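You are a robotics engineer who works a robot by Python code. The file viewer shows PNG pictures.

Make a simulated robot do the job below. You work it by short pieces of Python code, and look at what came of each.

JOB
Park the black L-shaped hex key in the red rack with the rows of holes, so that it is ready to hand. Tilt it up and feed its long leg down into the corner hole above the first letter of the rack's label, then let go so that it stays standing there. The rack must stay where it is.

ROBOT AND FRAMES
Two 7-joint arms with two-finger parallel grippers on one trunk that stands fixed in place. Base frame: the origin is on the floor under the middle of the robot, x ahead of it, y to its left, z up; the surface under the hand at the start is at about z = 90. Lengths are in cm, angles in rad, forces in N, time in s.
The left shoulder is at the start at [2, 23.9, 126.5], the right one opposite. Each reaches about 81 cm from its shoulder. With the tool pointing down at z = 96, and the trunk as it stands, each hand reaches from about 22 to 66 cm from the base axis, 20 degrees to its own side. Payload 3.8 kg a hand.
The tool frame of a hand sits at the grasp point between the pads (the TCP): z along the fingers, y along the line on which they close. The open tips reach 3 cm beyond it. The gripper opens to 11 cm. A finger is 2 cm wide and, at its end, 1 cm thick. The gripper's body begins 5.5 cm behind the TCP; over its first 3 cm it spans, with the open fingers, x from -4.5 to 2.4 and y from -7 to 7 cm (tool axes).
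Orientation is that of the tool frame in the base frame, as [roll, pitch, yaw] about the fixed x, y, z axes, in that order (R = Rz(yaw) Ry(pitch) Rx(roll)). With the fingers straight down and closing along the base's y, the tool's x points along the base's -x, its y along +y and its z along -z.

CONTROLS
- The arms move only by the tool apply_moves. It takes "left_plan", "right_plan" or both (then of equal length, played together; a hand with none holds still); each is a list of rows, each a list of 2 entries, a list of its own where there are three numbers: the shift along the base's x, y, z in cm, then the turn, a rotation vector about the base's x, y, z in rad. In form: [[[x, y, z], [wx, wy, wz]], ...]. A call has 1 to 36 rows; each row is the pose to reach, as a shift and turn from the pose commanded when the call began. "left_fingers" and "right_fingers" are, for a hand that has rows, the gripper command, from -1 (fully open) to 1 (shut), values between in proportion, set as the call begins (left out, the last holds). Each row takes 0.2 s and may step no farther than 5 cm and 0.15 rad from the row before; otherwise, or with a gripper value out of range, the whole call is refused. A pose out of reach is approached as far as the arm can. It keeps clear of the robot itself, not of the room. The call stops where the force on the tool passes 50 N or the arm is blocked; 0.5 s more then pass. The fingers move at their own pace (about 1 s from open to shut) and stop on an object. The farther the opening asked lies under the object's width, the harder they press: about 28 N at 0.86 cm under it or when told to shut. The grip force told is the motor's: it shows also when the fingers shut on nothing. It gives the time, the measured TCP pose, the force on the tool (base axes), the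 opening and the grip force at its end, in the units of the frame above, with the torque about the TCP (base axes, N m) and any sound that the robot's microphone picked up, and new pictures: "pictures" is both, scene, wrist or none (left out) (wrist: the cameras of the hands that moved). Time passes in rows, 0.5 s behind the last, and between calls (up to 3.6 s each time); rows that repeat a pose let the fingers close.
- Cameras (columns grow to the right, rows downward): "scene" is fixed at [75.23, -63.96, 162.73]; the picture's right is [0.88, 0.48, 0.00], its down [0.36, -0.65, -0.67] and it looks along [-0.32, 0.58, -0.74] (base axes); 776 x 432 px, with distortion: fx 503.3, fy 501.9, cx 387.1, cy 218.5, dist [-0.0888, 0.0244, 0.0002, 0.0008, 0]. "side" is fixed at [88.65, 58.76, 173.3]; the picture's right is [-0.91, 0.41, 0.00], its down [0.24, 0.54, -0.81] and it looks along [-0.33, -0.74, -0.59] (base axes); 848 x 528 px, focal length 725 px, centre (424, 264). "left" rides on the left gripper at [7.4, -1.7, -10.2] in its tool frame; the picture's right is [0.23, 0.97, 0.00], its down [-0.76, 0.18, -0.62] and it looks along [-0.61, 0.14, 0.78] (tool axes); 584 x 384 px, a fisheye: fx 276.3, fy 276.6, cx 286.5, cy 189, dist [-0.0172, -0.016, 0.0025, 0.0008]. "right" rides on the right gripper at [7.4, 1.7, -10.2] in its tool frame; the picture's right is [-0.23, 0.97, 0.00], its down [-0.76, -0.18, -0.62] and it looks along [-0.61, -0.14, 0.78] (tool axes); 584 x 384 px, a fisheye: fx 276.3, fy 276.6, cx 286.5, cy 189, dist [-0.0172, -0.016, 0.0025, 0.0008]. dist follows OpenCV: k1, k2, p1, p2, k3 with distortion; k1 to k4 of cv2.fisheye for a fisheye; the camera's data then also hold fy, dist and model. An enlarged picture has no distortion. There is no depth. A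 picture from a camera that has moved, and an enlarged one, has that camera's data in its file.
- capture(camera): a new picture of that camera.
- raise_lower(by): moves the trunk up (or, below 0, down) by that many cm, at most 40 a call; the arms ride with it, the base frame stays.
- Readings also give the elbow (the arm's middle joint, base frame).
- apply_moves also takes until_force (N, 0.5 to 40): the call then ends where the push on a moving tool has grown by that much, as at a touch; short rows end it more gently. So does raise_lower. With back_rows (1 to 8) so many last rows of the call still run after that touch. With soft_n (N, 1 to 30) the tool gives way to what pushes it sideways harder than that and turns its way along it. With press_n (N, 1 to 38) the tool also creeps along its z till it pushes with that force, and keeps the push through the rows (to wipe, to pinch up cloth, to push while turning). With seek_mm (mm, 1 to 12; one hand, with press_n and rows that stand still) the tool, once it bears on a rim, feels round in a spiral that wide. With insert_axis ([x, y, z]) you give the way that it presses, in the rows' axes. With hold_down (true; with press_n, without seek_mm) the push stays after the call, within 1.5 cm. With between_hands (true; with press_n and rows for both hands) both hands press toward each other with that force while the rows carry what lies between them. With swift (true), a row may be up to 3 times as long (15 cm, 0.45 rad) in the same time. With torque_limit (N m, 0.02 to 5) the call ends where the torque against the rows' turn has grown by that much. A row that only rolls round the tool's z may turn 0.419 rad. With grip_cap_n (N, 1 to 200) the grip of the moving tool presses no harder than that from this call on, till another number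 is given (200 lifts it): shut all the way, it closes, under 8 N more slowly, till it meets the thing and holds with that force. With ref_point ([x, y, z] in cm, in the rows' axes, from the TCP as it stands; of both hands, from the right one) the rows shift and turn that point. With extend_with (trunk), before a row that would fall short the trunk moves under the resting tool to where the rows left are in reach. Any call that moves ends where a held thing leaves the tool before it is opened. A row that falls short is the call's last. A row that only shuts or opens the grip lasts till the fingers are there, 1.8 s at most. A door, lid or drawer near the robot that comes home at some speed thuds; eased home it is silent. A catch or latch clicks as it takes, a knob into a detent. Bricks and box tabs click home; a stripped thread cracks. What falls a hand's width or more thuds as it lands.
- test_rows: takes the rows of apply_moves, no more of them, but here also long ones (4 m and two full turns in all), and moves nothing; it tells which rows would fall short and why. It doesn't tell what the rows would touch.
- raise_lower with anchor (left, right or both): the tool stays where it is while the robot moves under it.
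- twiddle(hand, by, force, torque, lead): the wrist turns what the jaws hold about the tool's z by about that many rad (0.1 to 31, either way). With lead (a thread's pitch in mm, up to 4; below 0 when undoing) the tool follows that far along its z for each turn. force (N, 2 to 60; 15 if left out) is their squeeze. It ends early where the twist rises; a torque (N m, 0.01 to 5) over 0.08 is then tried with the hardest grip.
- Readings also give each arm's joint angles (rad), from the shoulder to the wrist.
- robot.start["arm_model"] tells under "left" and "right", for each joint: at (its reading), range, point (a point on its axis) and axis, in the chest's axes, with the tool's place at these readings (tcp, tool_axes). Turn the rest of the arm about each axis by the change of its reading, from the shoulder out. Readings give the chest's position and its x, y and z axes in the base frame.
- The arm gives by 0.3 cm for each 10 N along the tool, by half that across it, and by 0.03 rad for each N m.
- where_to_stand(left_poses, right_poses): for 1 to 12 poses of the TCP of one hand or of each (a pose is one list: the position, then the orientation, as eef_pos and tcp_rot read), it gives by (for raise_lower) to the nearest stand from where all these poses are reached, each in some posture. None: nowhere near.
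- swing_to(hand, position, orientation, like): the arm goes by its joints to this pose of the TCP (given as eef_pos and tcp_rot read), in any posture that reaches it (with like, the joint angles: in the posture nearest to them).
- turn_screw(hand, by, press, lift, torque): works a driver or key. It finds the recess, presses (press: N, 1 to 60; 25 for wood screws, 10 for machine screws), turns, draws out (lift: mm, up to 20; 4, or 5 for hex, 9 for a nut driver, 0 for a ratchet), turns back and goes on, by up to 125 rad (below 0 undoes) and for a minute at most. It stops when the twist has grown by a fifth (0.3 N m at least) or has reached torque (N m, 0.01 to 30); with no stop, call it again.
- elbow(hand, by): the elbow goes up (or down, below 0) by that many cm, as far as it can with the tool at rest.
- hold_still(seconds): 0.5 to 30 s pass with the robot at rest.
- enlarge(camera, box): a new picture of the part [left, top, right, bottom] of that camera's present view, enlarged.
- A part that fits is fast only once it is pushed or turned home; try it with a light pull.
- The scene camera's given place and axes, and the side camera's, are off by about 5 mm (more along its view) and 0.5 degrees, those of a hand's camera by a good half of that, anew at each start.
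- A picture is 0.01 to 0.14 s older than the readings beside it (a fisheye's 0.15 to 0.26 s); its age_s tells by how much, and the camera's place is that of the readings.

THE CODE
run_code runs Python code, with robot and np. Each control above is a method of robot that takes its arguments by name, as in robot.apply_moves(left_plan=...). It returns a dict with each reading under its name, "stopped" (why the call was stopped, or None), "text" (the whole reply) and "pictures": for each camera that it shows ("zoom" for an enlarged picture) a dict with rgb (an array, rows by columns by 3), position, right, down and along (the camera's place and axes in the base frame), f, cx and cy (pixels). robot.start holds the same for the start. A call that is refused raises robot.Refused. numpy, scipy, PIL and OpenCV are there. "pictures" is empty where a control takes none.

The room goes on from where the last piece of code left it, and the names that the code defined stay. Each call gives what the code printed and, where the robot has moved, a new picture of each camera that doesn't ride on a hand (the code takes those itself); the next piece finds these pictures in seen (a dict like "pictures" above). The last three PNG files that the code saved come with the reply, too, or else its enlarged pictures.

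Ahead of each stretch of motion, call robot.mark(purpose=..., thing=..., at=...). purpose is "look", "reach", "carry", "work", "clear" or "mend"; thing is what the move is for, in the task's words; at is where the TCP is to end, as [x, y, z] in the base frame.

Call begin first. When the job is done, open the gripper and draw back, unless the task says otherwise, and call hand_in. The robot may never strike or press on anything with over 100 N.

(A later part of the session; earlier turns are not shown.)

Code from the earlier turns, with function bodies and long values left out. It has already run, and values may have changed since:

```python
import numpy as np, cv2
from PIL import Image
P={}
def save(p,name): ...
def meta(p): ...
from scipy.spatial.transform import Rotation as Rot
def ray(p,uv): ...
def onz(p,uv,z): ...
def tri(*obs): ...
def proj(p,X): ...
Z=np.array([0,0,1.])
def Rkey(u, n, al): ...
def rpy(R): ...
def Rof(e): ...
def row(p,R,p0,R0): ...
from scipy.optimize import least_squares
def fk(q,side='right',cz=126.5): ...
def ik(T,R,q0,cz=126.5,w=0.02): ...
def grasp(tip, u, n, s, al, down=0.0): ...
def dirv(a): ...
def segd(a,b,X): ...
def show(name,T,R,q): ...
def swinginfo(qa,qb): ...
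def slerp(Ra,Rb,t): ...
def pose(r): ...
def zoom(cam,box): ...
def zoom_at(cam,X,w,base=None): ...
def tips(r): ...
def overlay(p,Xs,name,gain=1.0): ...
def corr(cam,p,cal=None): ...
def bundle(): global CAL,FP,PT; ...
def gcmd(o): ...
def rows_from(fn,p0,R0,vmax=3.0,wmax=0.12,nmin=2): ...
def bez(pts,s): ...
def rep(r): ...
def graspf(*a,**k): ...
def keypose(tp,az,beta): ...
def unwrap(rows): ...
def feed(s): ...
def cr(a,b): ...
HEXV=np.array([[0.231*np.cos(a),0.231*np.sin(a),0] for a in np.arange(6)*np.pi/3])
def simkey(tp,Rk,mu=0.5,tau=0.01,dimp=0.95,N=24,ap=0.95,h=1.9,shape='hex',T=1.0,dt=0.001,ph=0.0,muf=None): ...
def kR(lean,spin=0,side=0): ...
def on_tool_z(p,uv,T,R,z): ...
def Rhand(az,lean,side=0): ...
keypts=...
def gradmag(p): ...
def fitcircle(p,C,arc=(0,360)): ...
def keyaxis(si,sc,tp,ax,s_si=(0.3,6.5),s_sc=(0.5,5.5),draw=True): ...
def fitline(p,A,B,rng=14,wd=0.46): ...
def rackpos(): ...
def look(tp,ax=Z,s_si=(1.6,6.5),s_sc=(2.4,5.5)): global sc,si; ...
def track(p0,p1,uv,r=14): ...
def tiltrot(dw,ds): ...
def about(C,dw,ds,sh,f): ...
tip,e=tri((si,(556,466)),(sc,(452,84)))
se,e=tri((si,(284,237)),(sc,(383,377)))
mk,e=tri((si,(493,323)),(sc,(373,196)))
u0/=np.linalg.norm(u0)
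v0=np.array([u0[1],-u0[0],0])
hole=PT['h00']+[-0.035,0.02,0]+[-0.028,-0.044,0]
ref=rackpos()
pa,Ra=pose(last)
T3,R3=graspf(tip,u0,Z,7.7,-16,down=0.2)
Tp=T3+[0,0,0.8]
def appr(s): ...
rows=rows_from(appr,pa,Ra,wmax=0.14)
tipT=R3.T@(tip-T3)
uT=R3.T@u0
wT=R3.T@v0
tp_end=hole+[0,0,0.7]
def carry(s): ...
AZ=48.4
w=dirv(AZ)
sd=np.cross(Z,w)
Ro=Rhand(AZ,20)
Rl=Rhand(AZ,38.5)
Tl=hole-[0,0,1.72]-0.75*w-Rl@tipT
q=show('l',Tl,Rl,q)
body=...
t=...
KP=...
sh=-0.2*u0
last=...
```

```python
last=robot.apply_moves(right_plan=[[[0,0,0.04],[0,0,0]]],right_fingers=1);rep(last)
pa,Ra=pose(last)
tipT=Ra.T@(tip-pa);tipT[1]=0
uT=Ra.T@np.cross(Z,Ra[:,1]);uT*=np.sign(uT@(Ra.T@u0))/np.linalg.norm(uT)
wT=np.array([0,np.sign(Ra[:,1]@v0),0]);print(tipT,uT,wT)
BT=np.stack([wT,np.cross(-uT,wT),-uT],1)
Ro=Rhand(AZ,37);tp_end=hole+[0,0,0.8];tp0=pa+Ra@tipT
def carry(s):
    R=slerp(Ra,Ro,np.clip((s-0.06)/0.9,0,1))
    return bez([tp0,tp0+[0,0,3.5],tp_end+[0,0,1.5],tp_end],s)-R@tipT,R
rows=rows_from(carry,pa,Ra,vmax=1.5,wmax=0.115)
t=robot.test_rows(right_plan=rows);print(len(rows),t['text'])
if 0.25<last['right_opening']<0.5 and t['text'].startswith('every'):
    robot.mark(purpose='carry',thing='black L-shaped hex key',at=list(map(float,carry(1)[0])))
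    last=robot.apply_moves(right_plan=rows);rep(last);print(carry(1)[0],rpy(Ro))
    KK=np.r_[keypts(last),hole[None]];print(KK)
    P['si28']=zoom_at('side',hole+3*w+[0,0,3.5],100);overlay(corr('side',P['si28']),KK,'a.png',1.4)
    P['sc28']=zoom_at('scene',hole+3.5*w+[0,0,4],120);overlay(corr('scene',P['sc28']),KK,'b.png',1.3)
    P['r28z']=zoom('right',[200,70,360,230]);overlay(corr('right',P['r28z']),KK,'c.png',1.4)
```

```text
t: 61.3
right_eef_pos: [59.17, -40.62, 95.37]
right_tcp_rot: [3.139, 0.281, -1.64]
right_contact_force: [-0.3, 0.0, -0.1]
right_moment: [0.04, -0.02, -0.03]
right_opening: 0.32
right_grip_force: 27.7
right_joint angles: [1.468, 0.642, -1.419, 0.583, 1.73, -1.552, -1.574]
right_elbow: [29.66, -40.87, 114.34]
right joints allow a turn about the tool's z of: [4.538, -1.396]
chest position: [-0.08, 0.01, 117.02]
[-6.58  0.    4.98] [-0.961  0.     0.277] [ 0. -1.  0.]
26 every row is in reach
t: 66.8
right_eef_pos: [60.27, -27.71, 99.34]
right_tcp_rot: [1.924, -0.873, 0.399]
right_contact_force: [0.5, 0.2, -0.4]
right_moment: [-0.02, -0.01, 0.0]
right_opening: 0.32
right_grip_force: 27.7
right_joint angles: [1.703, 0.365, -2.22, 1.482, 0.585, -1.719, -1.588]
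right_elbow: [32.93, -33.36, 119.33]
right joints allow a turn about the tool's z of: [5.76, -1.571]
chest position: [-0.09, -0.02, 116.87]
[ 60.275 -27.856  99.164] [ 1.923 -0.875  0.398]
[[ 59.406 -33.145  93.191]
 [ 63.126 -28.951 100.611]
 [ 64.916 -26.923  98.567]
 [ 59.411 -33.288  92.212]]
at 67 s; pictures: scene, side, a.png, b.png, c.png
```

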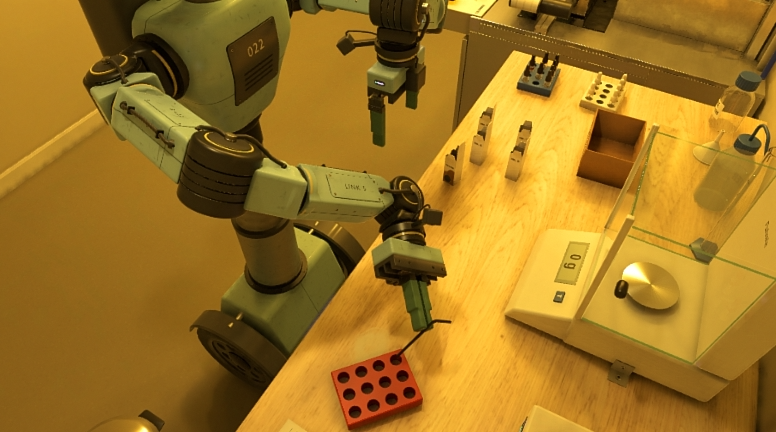

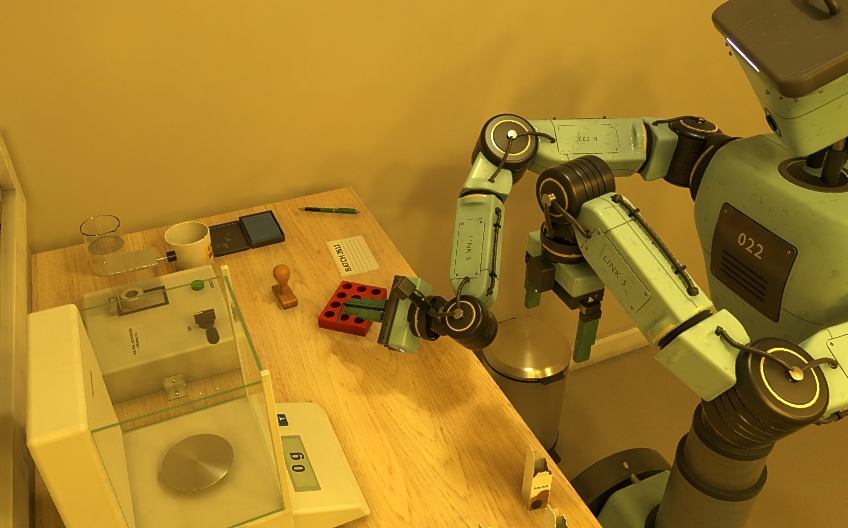

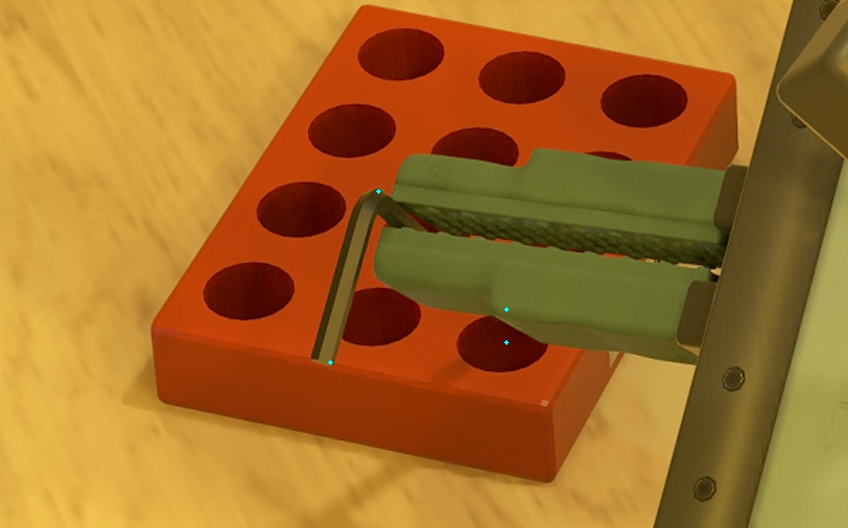

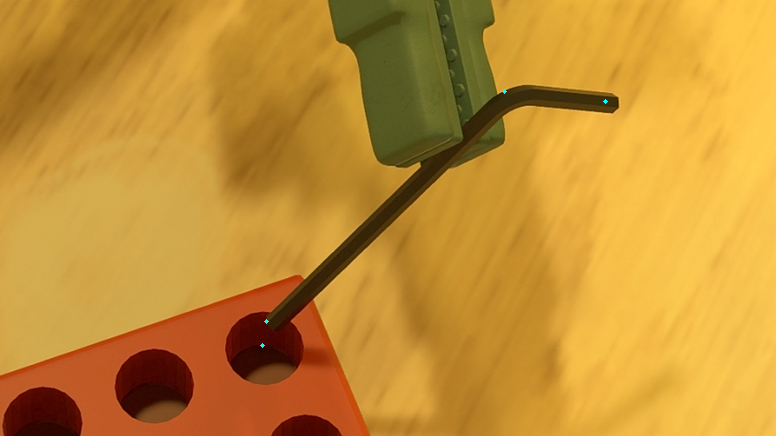

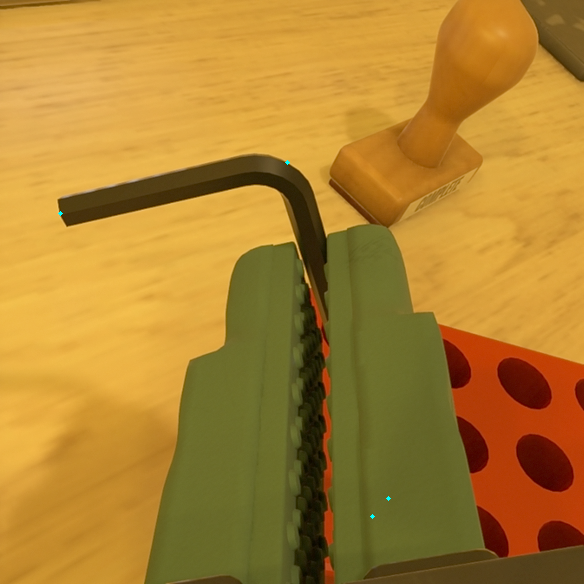

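```python
rs=rackpos()-ref;print(rs.round(3).tolist())
si=corr('side',P['si28']);sc=corr('scene',P['sc28'])
hole=hole+np.r_[rs[0],0];ref=ref+rs;print('hole check',fitcircle(sc,hole))
def silw(p,A,ax,vd):
    n=np.cross(A-p['position'],ax);n/=np.linalg.norm(n);o=np.cross(ax,vd)
    return 2*max(0.231*(np.cos(a)*vd+np.sin(a)*o)@n for a in np.arange(6)*np.pi/3)
def fitkey(tp,Rk,lines,points,sig_rot=0.01,rng=12):
    L=[]
    for p,leg,(s0,s1) in lines:
        a,b=([0,0,s0],[0,0,s1]) if leg=='L' else ([s0,0,9.3],[s1,0,9.3])
        A,B=tp+Rk@a,tp+Rk@b;wd=silw(p,A,*((Rk[:,2],Rk[:,0]) if leg=='L' else (Rk[:,0],Rk[:,2])))
        ua,ub,_=fitline(p,A,B,rng,wd);L.append((p,a,b,ua,ub))
    def f(x):
        t=tp+x[:3];R=Rot.from_rotvec(x[3:]).as_matrix()@Rk;r=[]
        for p,a,b,ua,ub in L:
            dd=(ub-ua)/np.linalg.norm(ub-ua);n=np.array([-dd[1],dd[0]]);r+=list((proj(p,np.array([t+R@a,t+R@b]))-ua)@n/0.6)
        for p,a,uv in points: r+=list((proj(p,t+R@a)[0]-uv)/1.5)
        return np.r_[r,x[3:]/sig_rot]
    s=least_squares(f,np.zeros(6),x_scale='jac');t=tp+s.x[:3];R=Rot.from_rotvec(s.x[3:]).as_matrix()@Rk
    print('res',s.fun.round(1));ax=R[:,2]
    print('tip w,side,z',round((t-hole)@w,3),round((t-hole)@sd,3),round(t[2],3),'lean',np.degrees(np.arccos(ax[2])).round(2),'side tilt',np.degrees(np.arcsin(ax@sd)).round(2),'short leg side',np.degrees(np.arcsin(R[:,0]@sd)).round(2))
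    return t,R
def drawkey(p,t,R,name,gain=1.4):
    V=np.r_[HEXV,np.c_[3.38+0*HEXV[:,0],HEXV[:,1],9.3+HEXV[:,0]]]
    im=np.ascontiguousarray((255*(np.asarray(p['rgb'])/255.)**(1/gain)).astype(np.uint8))
    for u,v in proj(p,t+V@R.T): cv2.circle(im,(int(round(u)),int(round(v))),1,(0,255,255),-1)
    Image.fromarray(im).save(name)
T,R=pose(last)
tk,Rk=fitkey(T+R@tipT+[0.15,0,0],R@BT,[(sc,'L',(1.2,5.5)),(sc,'S',(0.9,3.1)),(si,'S',(0.9,3.2))],[(sc,[0,0,0],(273,324)),(sc,[3.38,0,9.3],(615,103)),(si,[3.38,0,9.3],(322,360))])
drawkey(si,tk,Rk,'a.png');drawkey(sc,tk,Rk,'b.png');drawkey(corr('scene',zoom_at('scene',hole+[0,0,0.5],45)),tk,Rk,'c.png',1.8)
```

```text
[[0.072, -0.027], [0.076, -0.016], [0.08, -0.041], [0.095, -0.032]]
hole check [-0.009 -0.011  0.936]
res [ 0.3 -0.3 -0.3 -0.1  0.3  0.5 -0.1 -0.2 -2.2 -0.2 -0.3  1.3  0.4 -0.2
  0.1]
tip w,side,z 0.214 0.041 93.214 lean 36.8 side tilt 0.03 short leg side 0.22
at 67 s; pictures: a.png, b.png, c.png
```

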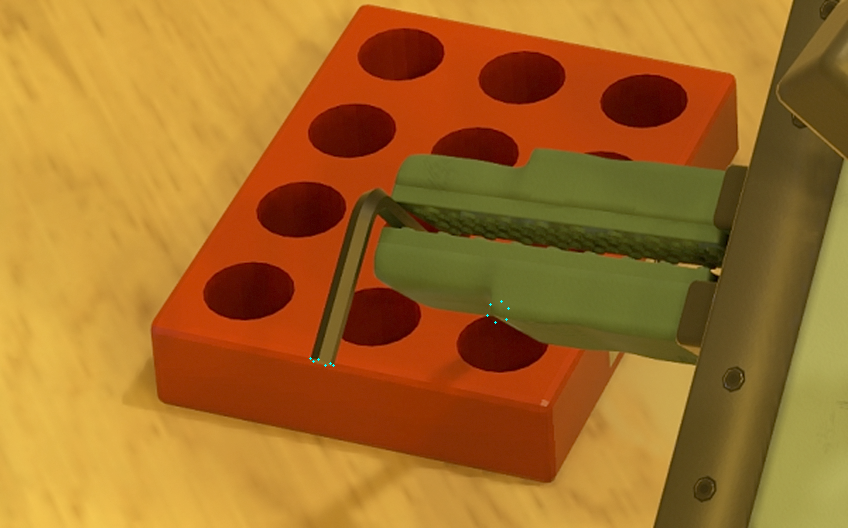

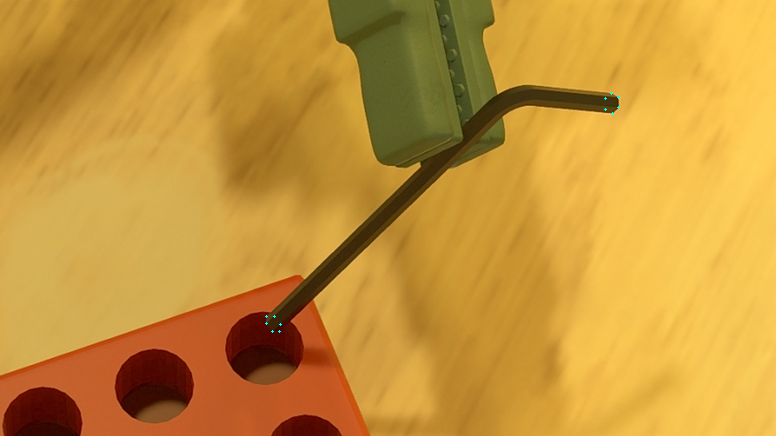

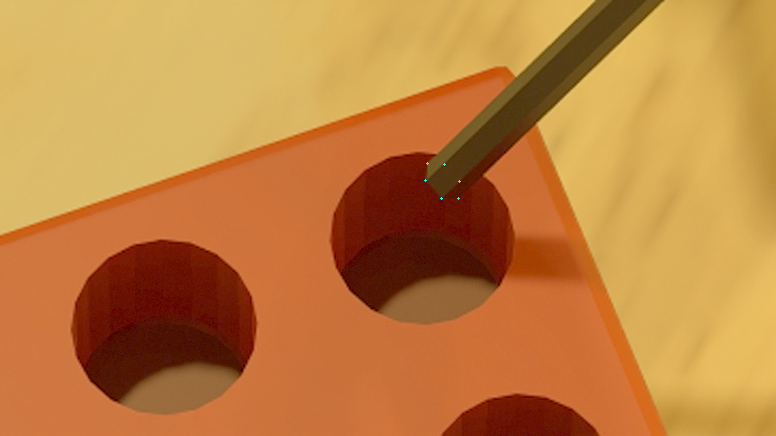

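```python
pa,Ra=pose(last)
tipT=Ra.T@(tk-pa);BT=Ra.T@Rk
Rl=Rhand(AZ,39.0);tp_in=hole-0.765*w;tp_in[2]=90.52
def feed(s):
    R=slerp(Ra,Rl,min(1,s/0.8));return tk+(tp_in-tk)*s-R@tipT,R
rows=[row(*feed(s),pa,Ra) for s in (0.12,0.28,0.45,0.61,0.75,0.86,0.93,0.975,1)]
robot.mark(purpose='carry',thing='black L-shaped hex key into the corner hole',at=list(map(float,feed(1)[0])))
last=robot.apply_moves(right_plan=rows,until_force=3);rep(last);print(feed(1)[0],rpy(Rl))
def look2(tp,Rk_,sig=0.01):
    global si,sc
    si=corr('side',zoom_at('side',hole+3*w+[0,0,2],100));sc=corr('scene',zoom_at('scene',hole+3*w+[0,0,2.5],110))
    t,R=fitkey(tp,Rk_,[(sc,'L',(1.0,5.8)),(sc,'S',(0.9,3.1)),(si,'S',(0.9,3.2))],[],sig)
    drawkey(si,t,R,'a.png');drawkey(sc,t,R,'b.png');drawkey(corr('scene',zoom_at('scene',hole,45)),t,R,'c.png',2.0)
    print('rack shift',(rackpos()-ref).round(3).tolist());return t,R
T,R=pose(last);tk,Rk=look2(T+R@tipT,R@BT,0.004)
```

```text
t: 68.8
right_eef_pos: [59.77, -28.39, 96.33]
right_tcp_rot: [1.894, -0.844, 0.423]
right_contact_force: [-0.7, -0.3, 0.7]
right_moment: [-0.01, 0.01, -0.03]
right_opening: 0.32
right_grip_force: 28.2
right_joint angles: [1.651, 0.358, -2.246, 1.461, 0.559, -1.717, -1.576]
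right_elbow: [33.05, -33.1, 117.62]
right joints allow a turn about the tool's z of: [5.76, -1.571]
chest position: [-0.09, -0.01, 116.87]
[ 59.814 -28.292  96.463] [ 1.897 -0.839  0.416]
res [ 0.5 -0.5 -0.   0.  -0.1  0.1  0.1  0.7 -0.3]
tip w,side,z -0.801 0.01 90.538 lean 38.87 side tilt 0.18 short leg side 0.1
rack shift [[-0.002, -0.008], [0.002, -0.012], [0.0, -0.011], [0.002, -0.014]]
at 69 s; pictures: scene, side, a.png, b.png, c.png
```

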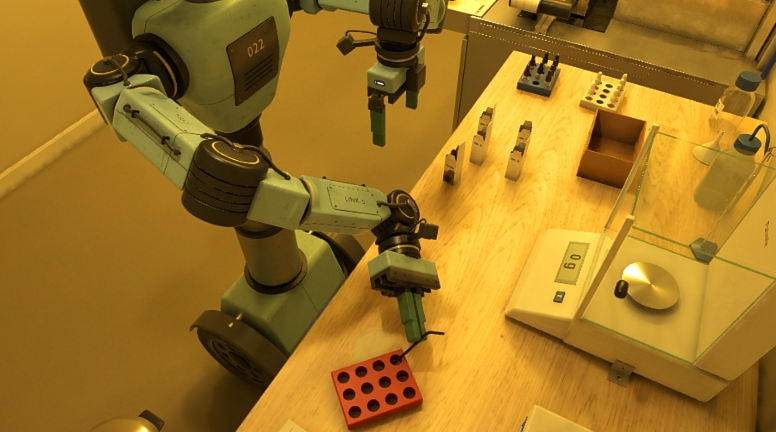

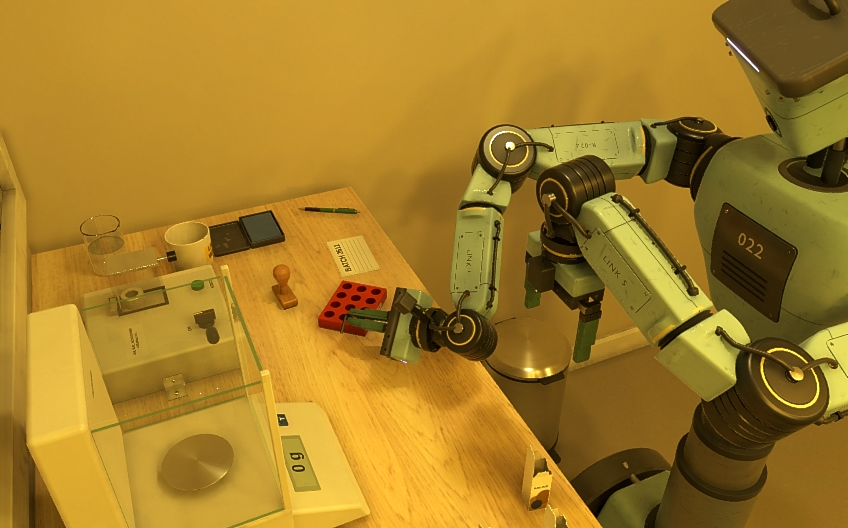

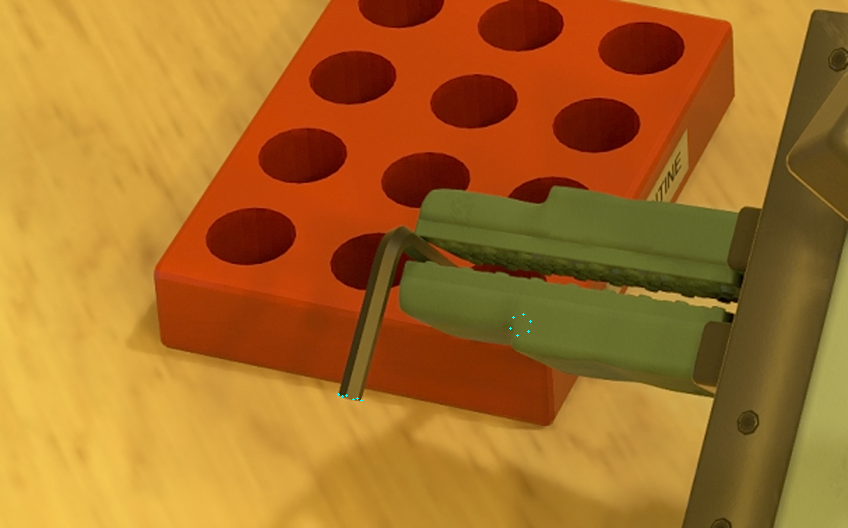

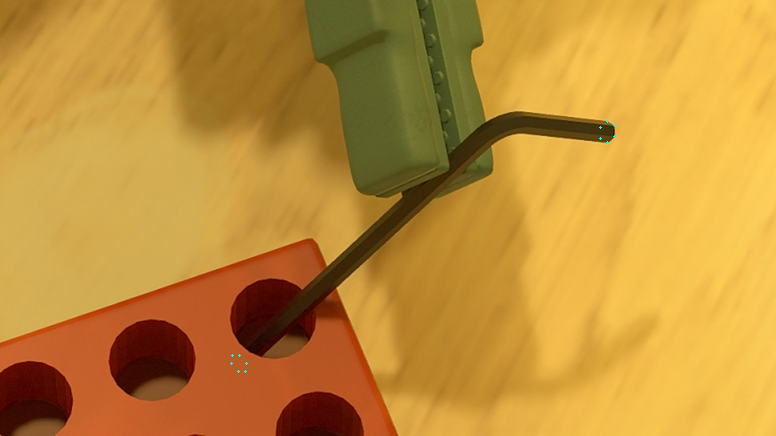

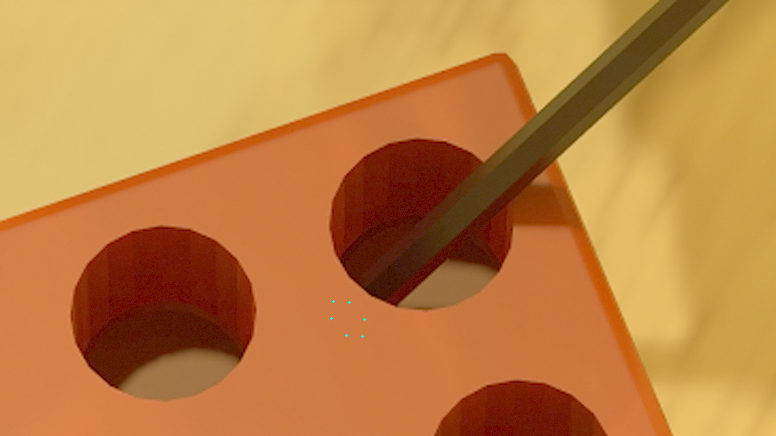

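```python
pa,Ra=pose(last)
robot.mark(purpose='clear',thing='black L-shaped hex key',at=list(map(float,pa)))
last=robot.apply_moves(right_plan=[[[0,0,0],[0,0,0]]],right_fingers=gcmd(1.6));rep(last)
Rg=Rot.from_rotvec(np.radians(1.2)*sd).as_matrix()@Rk
tk1,Rk1=look2(tk,Rg,0.02)
siA,scA=si,sc
B0=zoom('right',[200,70,360,230]);overlay(B0,None,'c.png',1.4)
```

```text
t: 69.5
right_eef_pos: [59.66, -28.4, 96.3]
right_tcp_rot: [1.896, -0.842, 0.411]
right_contact_force: [0.2, -0.1, 0.2]
right_mean force: [-0.1, 0.14, 0.37]
right_moment: [-0.01, -0.03, -0.01]
right_opening: 1.55
right_grip_force: 0.1
right_joint angles: [1.646, 0.354, -2.244, 1.45, 0.564, -1.721, -1.576]
right_elbow: [33.2, -32.89, 117.31]
right joints allow a turn about the tool's z of: [5.76, -1.571]
chest position: [-0.1, -0.02, 116.87]
res [ 0.1 -0.1 -0.   0.   0.1 -0.1  0.   0.3 -0.4]
tip w,side,z -0.833 -0.027 90.539 lean 40.27 side tilt -0.31 short leg side -0.12
rack shift [[-0.005, -0.059], [-0.003, -0.061], [-0.004, -0.061], [-0.001, -0.061]]
at 70 s; pictures: scene, side, a.png, b.png, c.png
```

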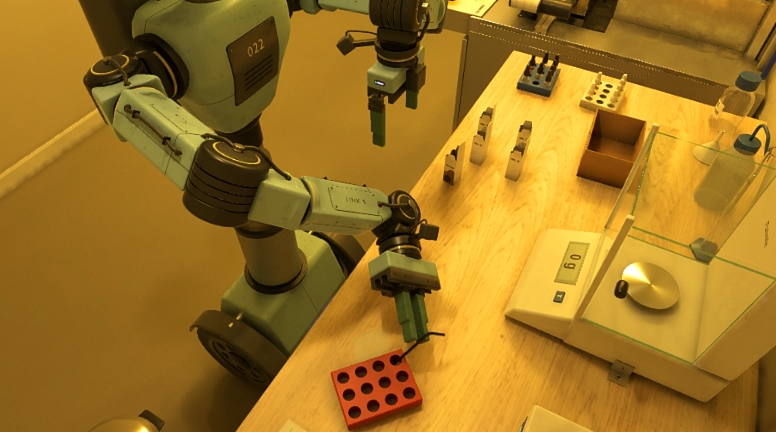

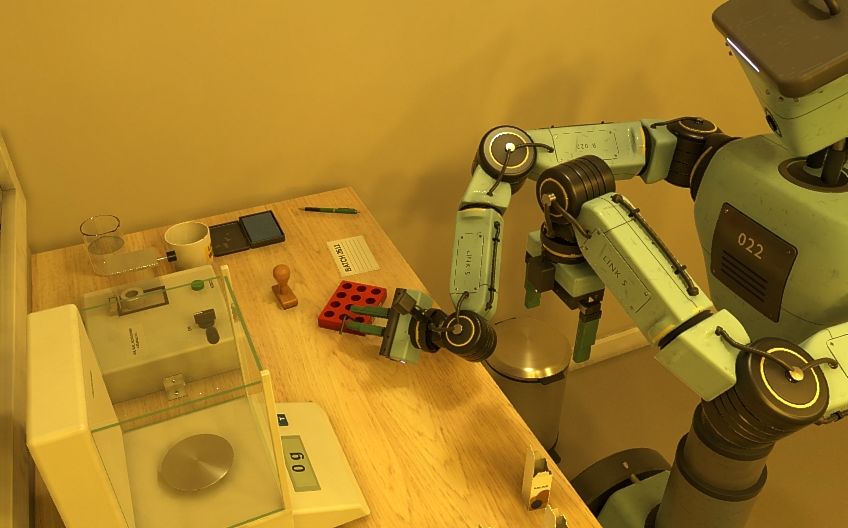

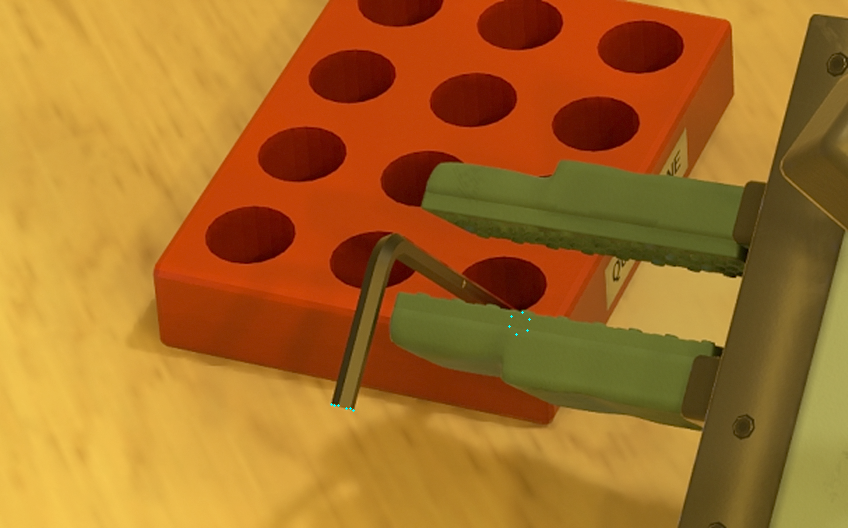

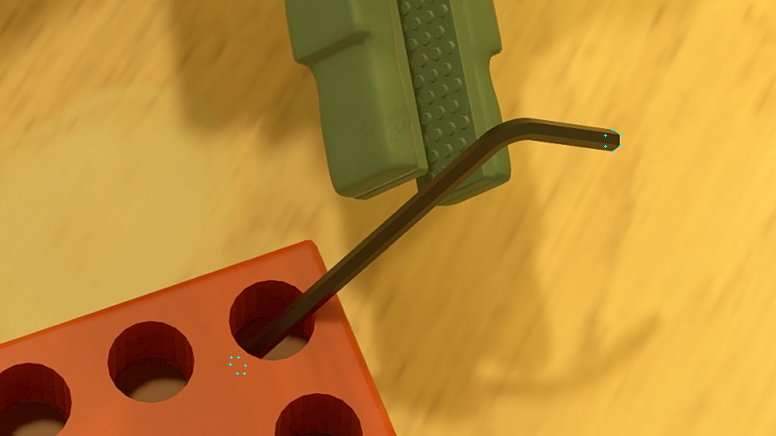

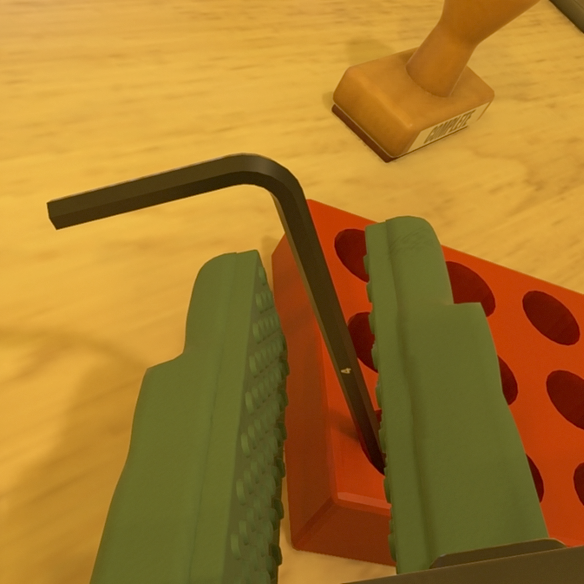

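```python
last=robot.hold_still(seconds=5)
tk2,Rk2=look2(tk1,Rk1,0.02)
print('drift px',track(siA,si,(344,402))-[344,402],track(scA,sc,(610,140))-[610,140])
B1=zoom('right',[200,70,360,230]);overlay(B1,None,'c.png',1.4);print(track(B0,B1,(60,214),r=25)-[60,214])
```

```text
res [ 0.  -0.  -0.   0.   0.  -0.   0.   0.  -0.1]
tip w,side,z -0.825 -0.019 90.533 lean 40.28 side tilt -0.37 short leg side -0.16
rack shift [[-0.006, -0.059], [-0.004, -0.06], [-0.004, -0.061], [-0.001, -0.061]]
drift px [-0.11   0.081] [0.085 0.084]
[ 2.556 -3.71 ]
at 75 s; pictures: scene, side, a.png, b.png, c.png
```

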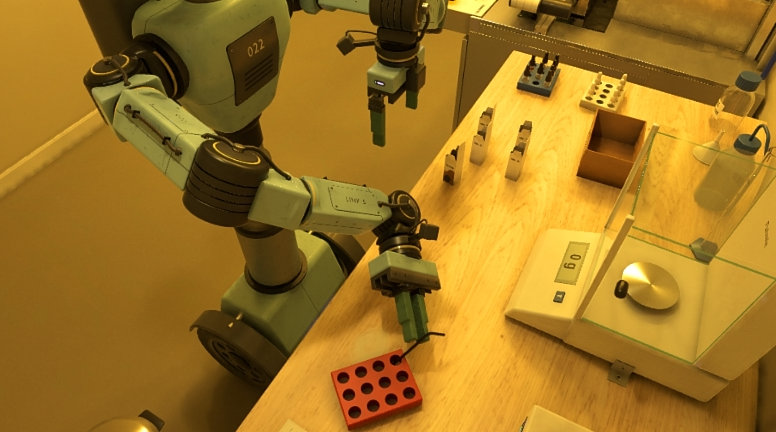

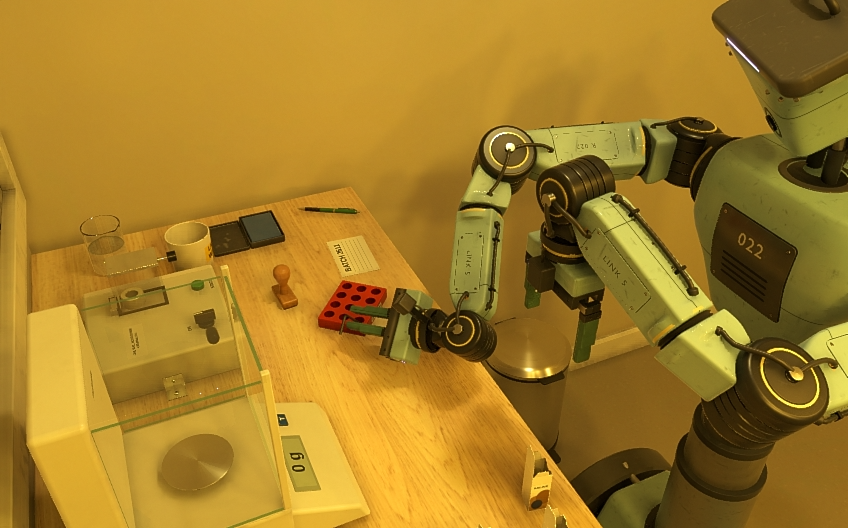

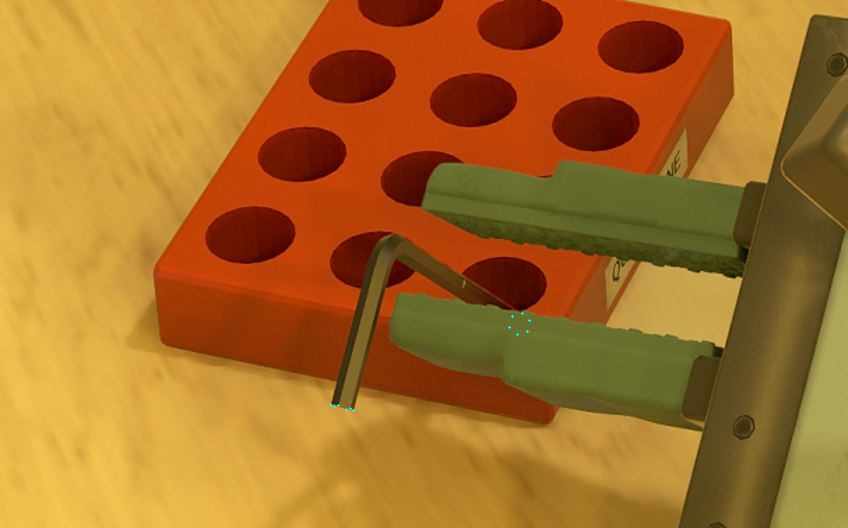

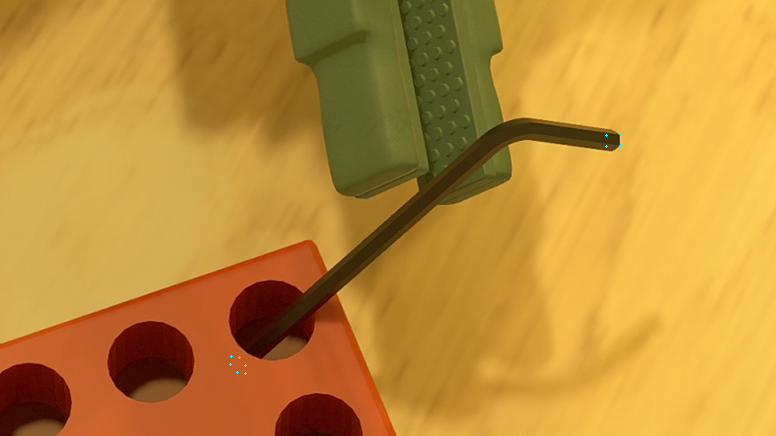

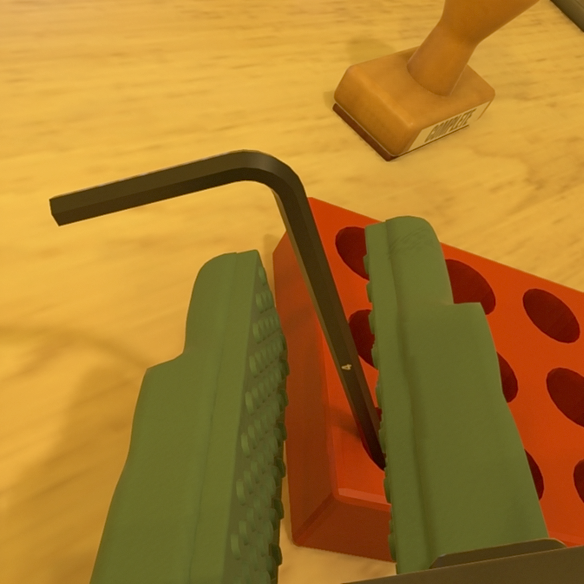

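```python
pa,Ra=pose(last);cz=116.9
Te=np.array([50,-28,106.]);Re=Rot.from_euler('z',25,degrees=True).as_matrix()@Rot.from_rotvec(-np.radians(20)*sd).as_matrix()@Ra
def away(s): return bez([pa,pa+6*sd+0.3*Rk2[:,2],Te-[0,0,5],Te],s),slerp(Ra,Re,np.clip((s-0.15)/0.85,0,1))
rows=rows_from(away,pa,Ra,vmax=1.6)
q=np.array(last['right_joint angles'])
for s in (0.15,0.3,0.5,0.75,1): q=show('w',*away(s),q)
print('lowest open finger',min((pa+Ra@[x,y,z])[2] for x in (-1.2,1.2) for y in (-7,7) for z in (3,-6)))
t=robot.test_rows(right_plan=rows);print(len(rows),t['text'],[np.round(np.array(r[0])@Rk2,2).tolist() for r in rows[:4]])
if t['text'].startswith('every'):
    robot.mark(purpose='clear',thing='black L-shaped hex key',at=list(map(float,Te)))
    last=robot.apply_moves(right_plan=rows,right_fingers=gcmd(9));rep(last)
    tk3,Rk3=look2(tk2,Rk2,0.02)
    print('drift px',track(siA,si,(344,402))-[344,402],track(scA,sc,(610,140))-[610,140])
```

```text
w T [ 57.666 -27.015  96.677] q [ 1.663  0.359 -2.236  1.55   0.576 -1.797 -1.541] e 0.0 wrist [ 46.238 -12.39  100.74 ] elb [ 33.044 -33.009 117.925] left 10.1 cam [ 55.157 -18.163 105.454]
w T [ 55.66  -26.478  97.551] q [ 1.704  0.425 -2.234  1.72   0.53  -1.807 -1.477] e 0.0 wrist [ 43.031 -13.002 102.013] elb [ 32.302 -35.056 119.133] left 8.9 cam [ 52.232 -18.339 106.7  ]
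w T [ 53.201 -26.642  99.361] q [ 1.771  0.533 -2.242  1.93   0.456 -1.796 -1.42 ] e 0.0 wrist [ 39.1   -14.863 104.199] elb [ 30.737 -38.255 120.856] left 9.3 cam [ 48.624 -19.587 108.898]
w T [ 50.898 -27.479 102.407] q [ 1.871  0.687 -2.26   2.141  0.353 -1.728 -1.401] e 0.0 wrist [ 35.197 -18.045 107.455] elb [ 27.756 -42.556 122.895] left 12.7 cam [ 45.032 -21.967 112.251]
w T [ 50. -28. 106.] q [ 1.975  0.84  -2.262  2.268  0.273 -1.59  -1.43 ] e 0.0 wrist [ 33.007 -21.101 110.963] elb [ 24.102 -46.349 124.298] left 16.3 cam [ 43.042 -24.201 115.942]
lowest open finger 90.35310064580742
13 every row is in reach [[-0.05, 0.81, 0.03], [-0.26, 1.8, 0.06], [-0.71, 2.86, 0.08], [-1.43, 3.89, 0.11]]
t: 77.4
right_eef_pos: [50.25, -27.94, 106.02]
right_tcp_rot: [2.238, -1.133, 0.562]
right_contact_force: [-0.2, 0.5, -0.7]
right_moment: [-0.03, -0.04, -0.01]
right_opening: 8.94
right_grip_force: 0.0
right_joint angles: [1.897, 0.869, -2.166, 2.258, 0.253, -1.606, -1.501]
right_elbow: [24.03, -46.84, 122.49]
right joints allow a turn about the tool's z of: [6.283, -1.745]
chest position: [-0.02, -0.09, 117.1]
res [-0.  0.  0. -0. -0.  0. -0. -0.  0.]
tip w,side,z -0.828 -0.022 90.536 lean 40.3 side tilt -0.34 short leg side -0.17
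rack shift [[-0.005, -0.058], [-0.003, -0.061], [-0.004, -0.061], [-0.001, -0.061]]
drift px [-0.12  -0.004] [0.087 0.094]
at 77 s; pictures: scene, side, a.png, b.png, c.png
```

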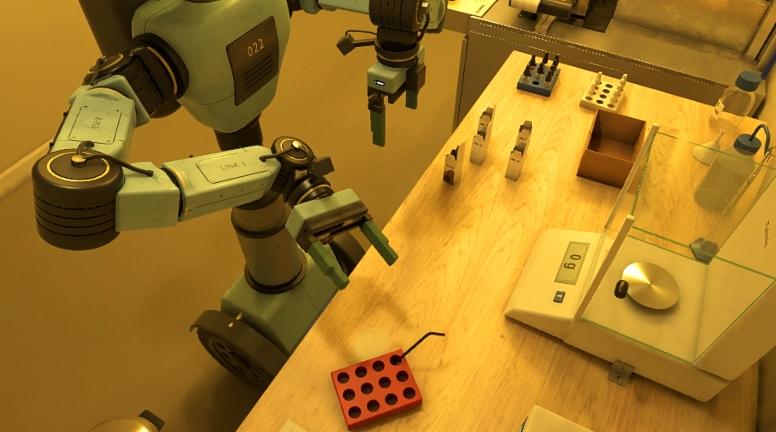

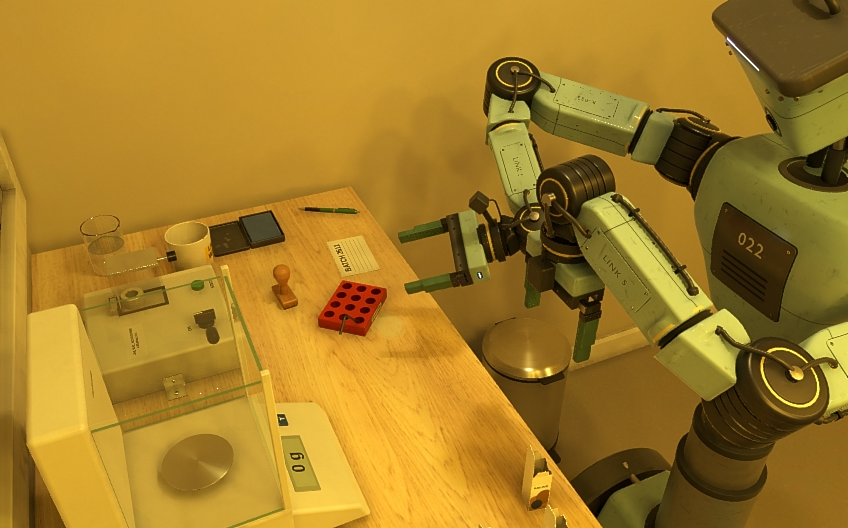

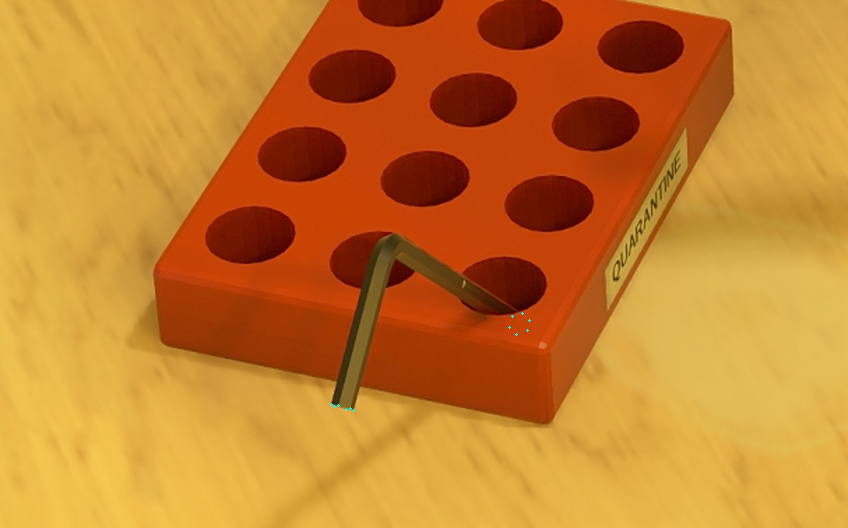

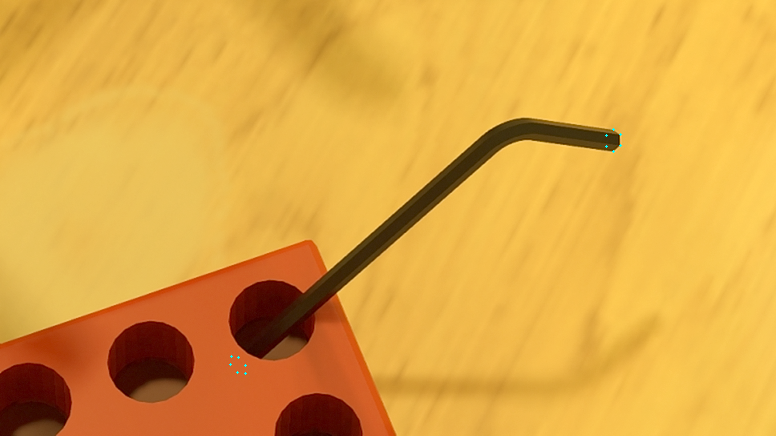

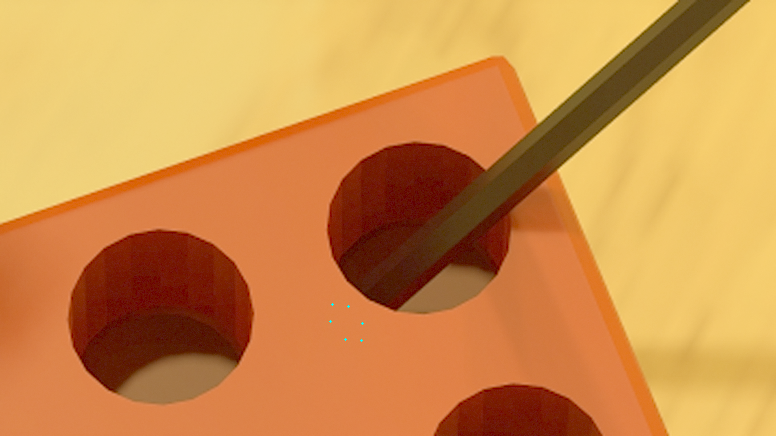

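Request:
hand_in()

```text
Handed in.
```

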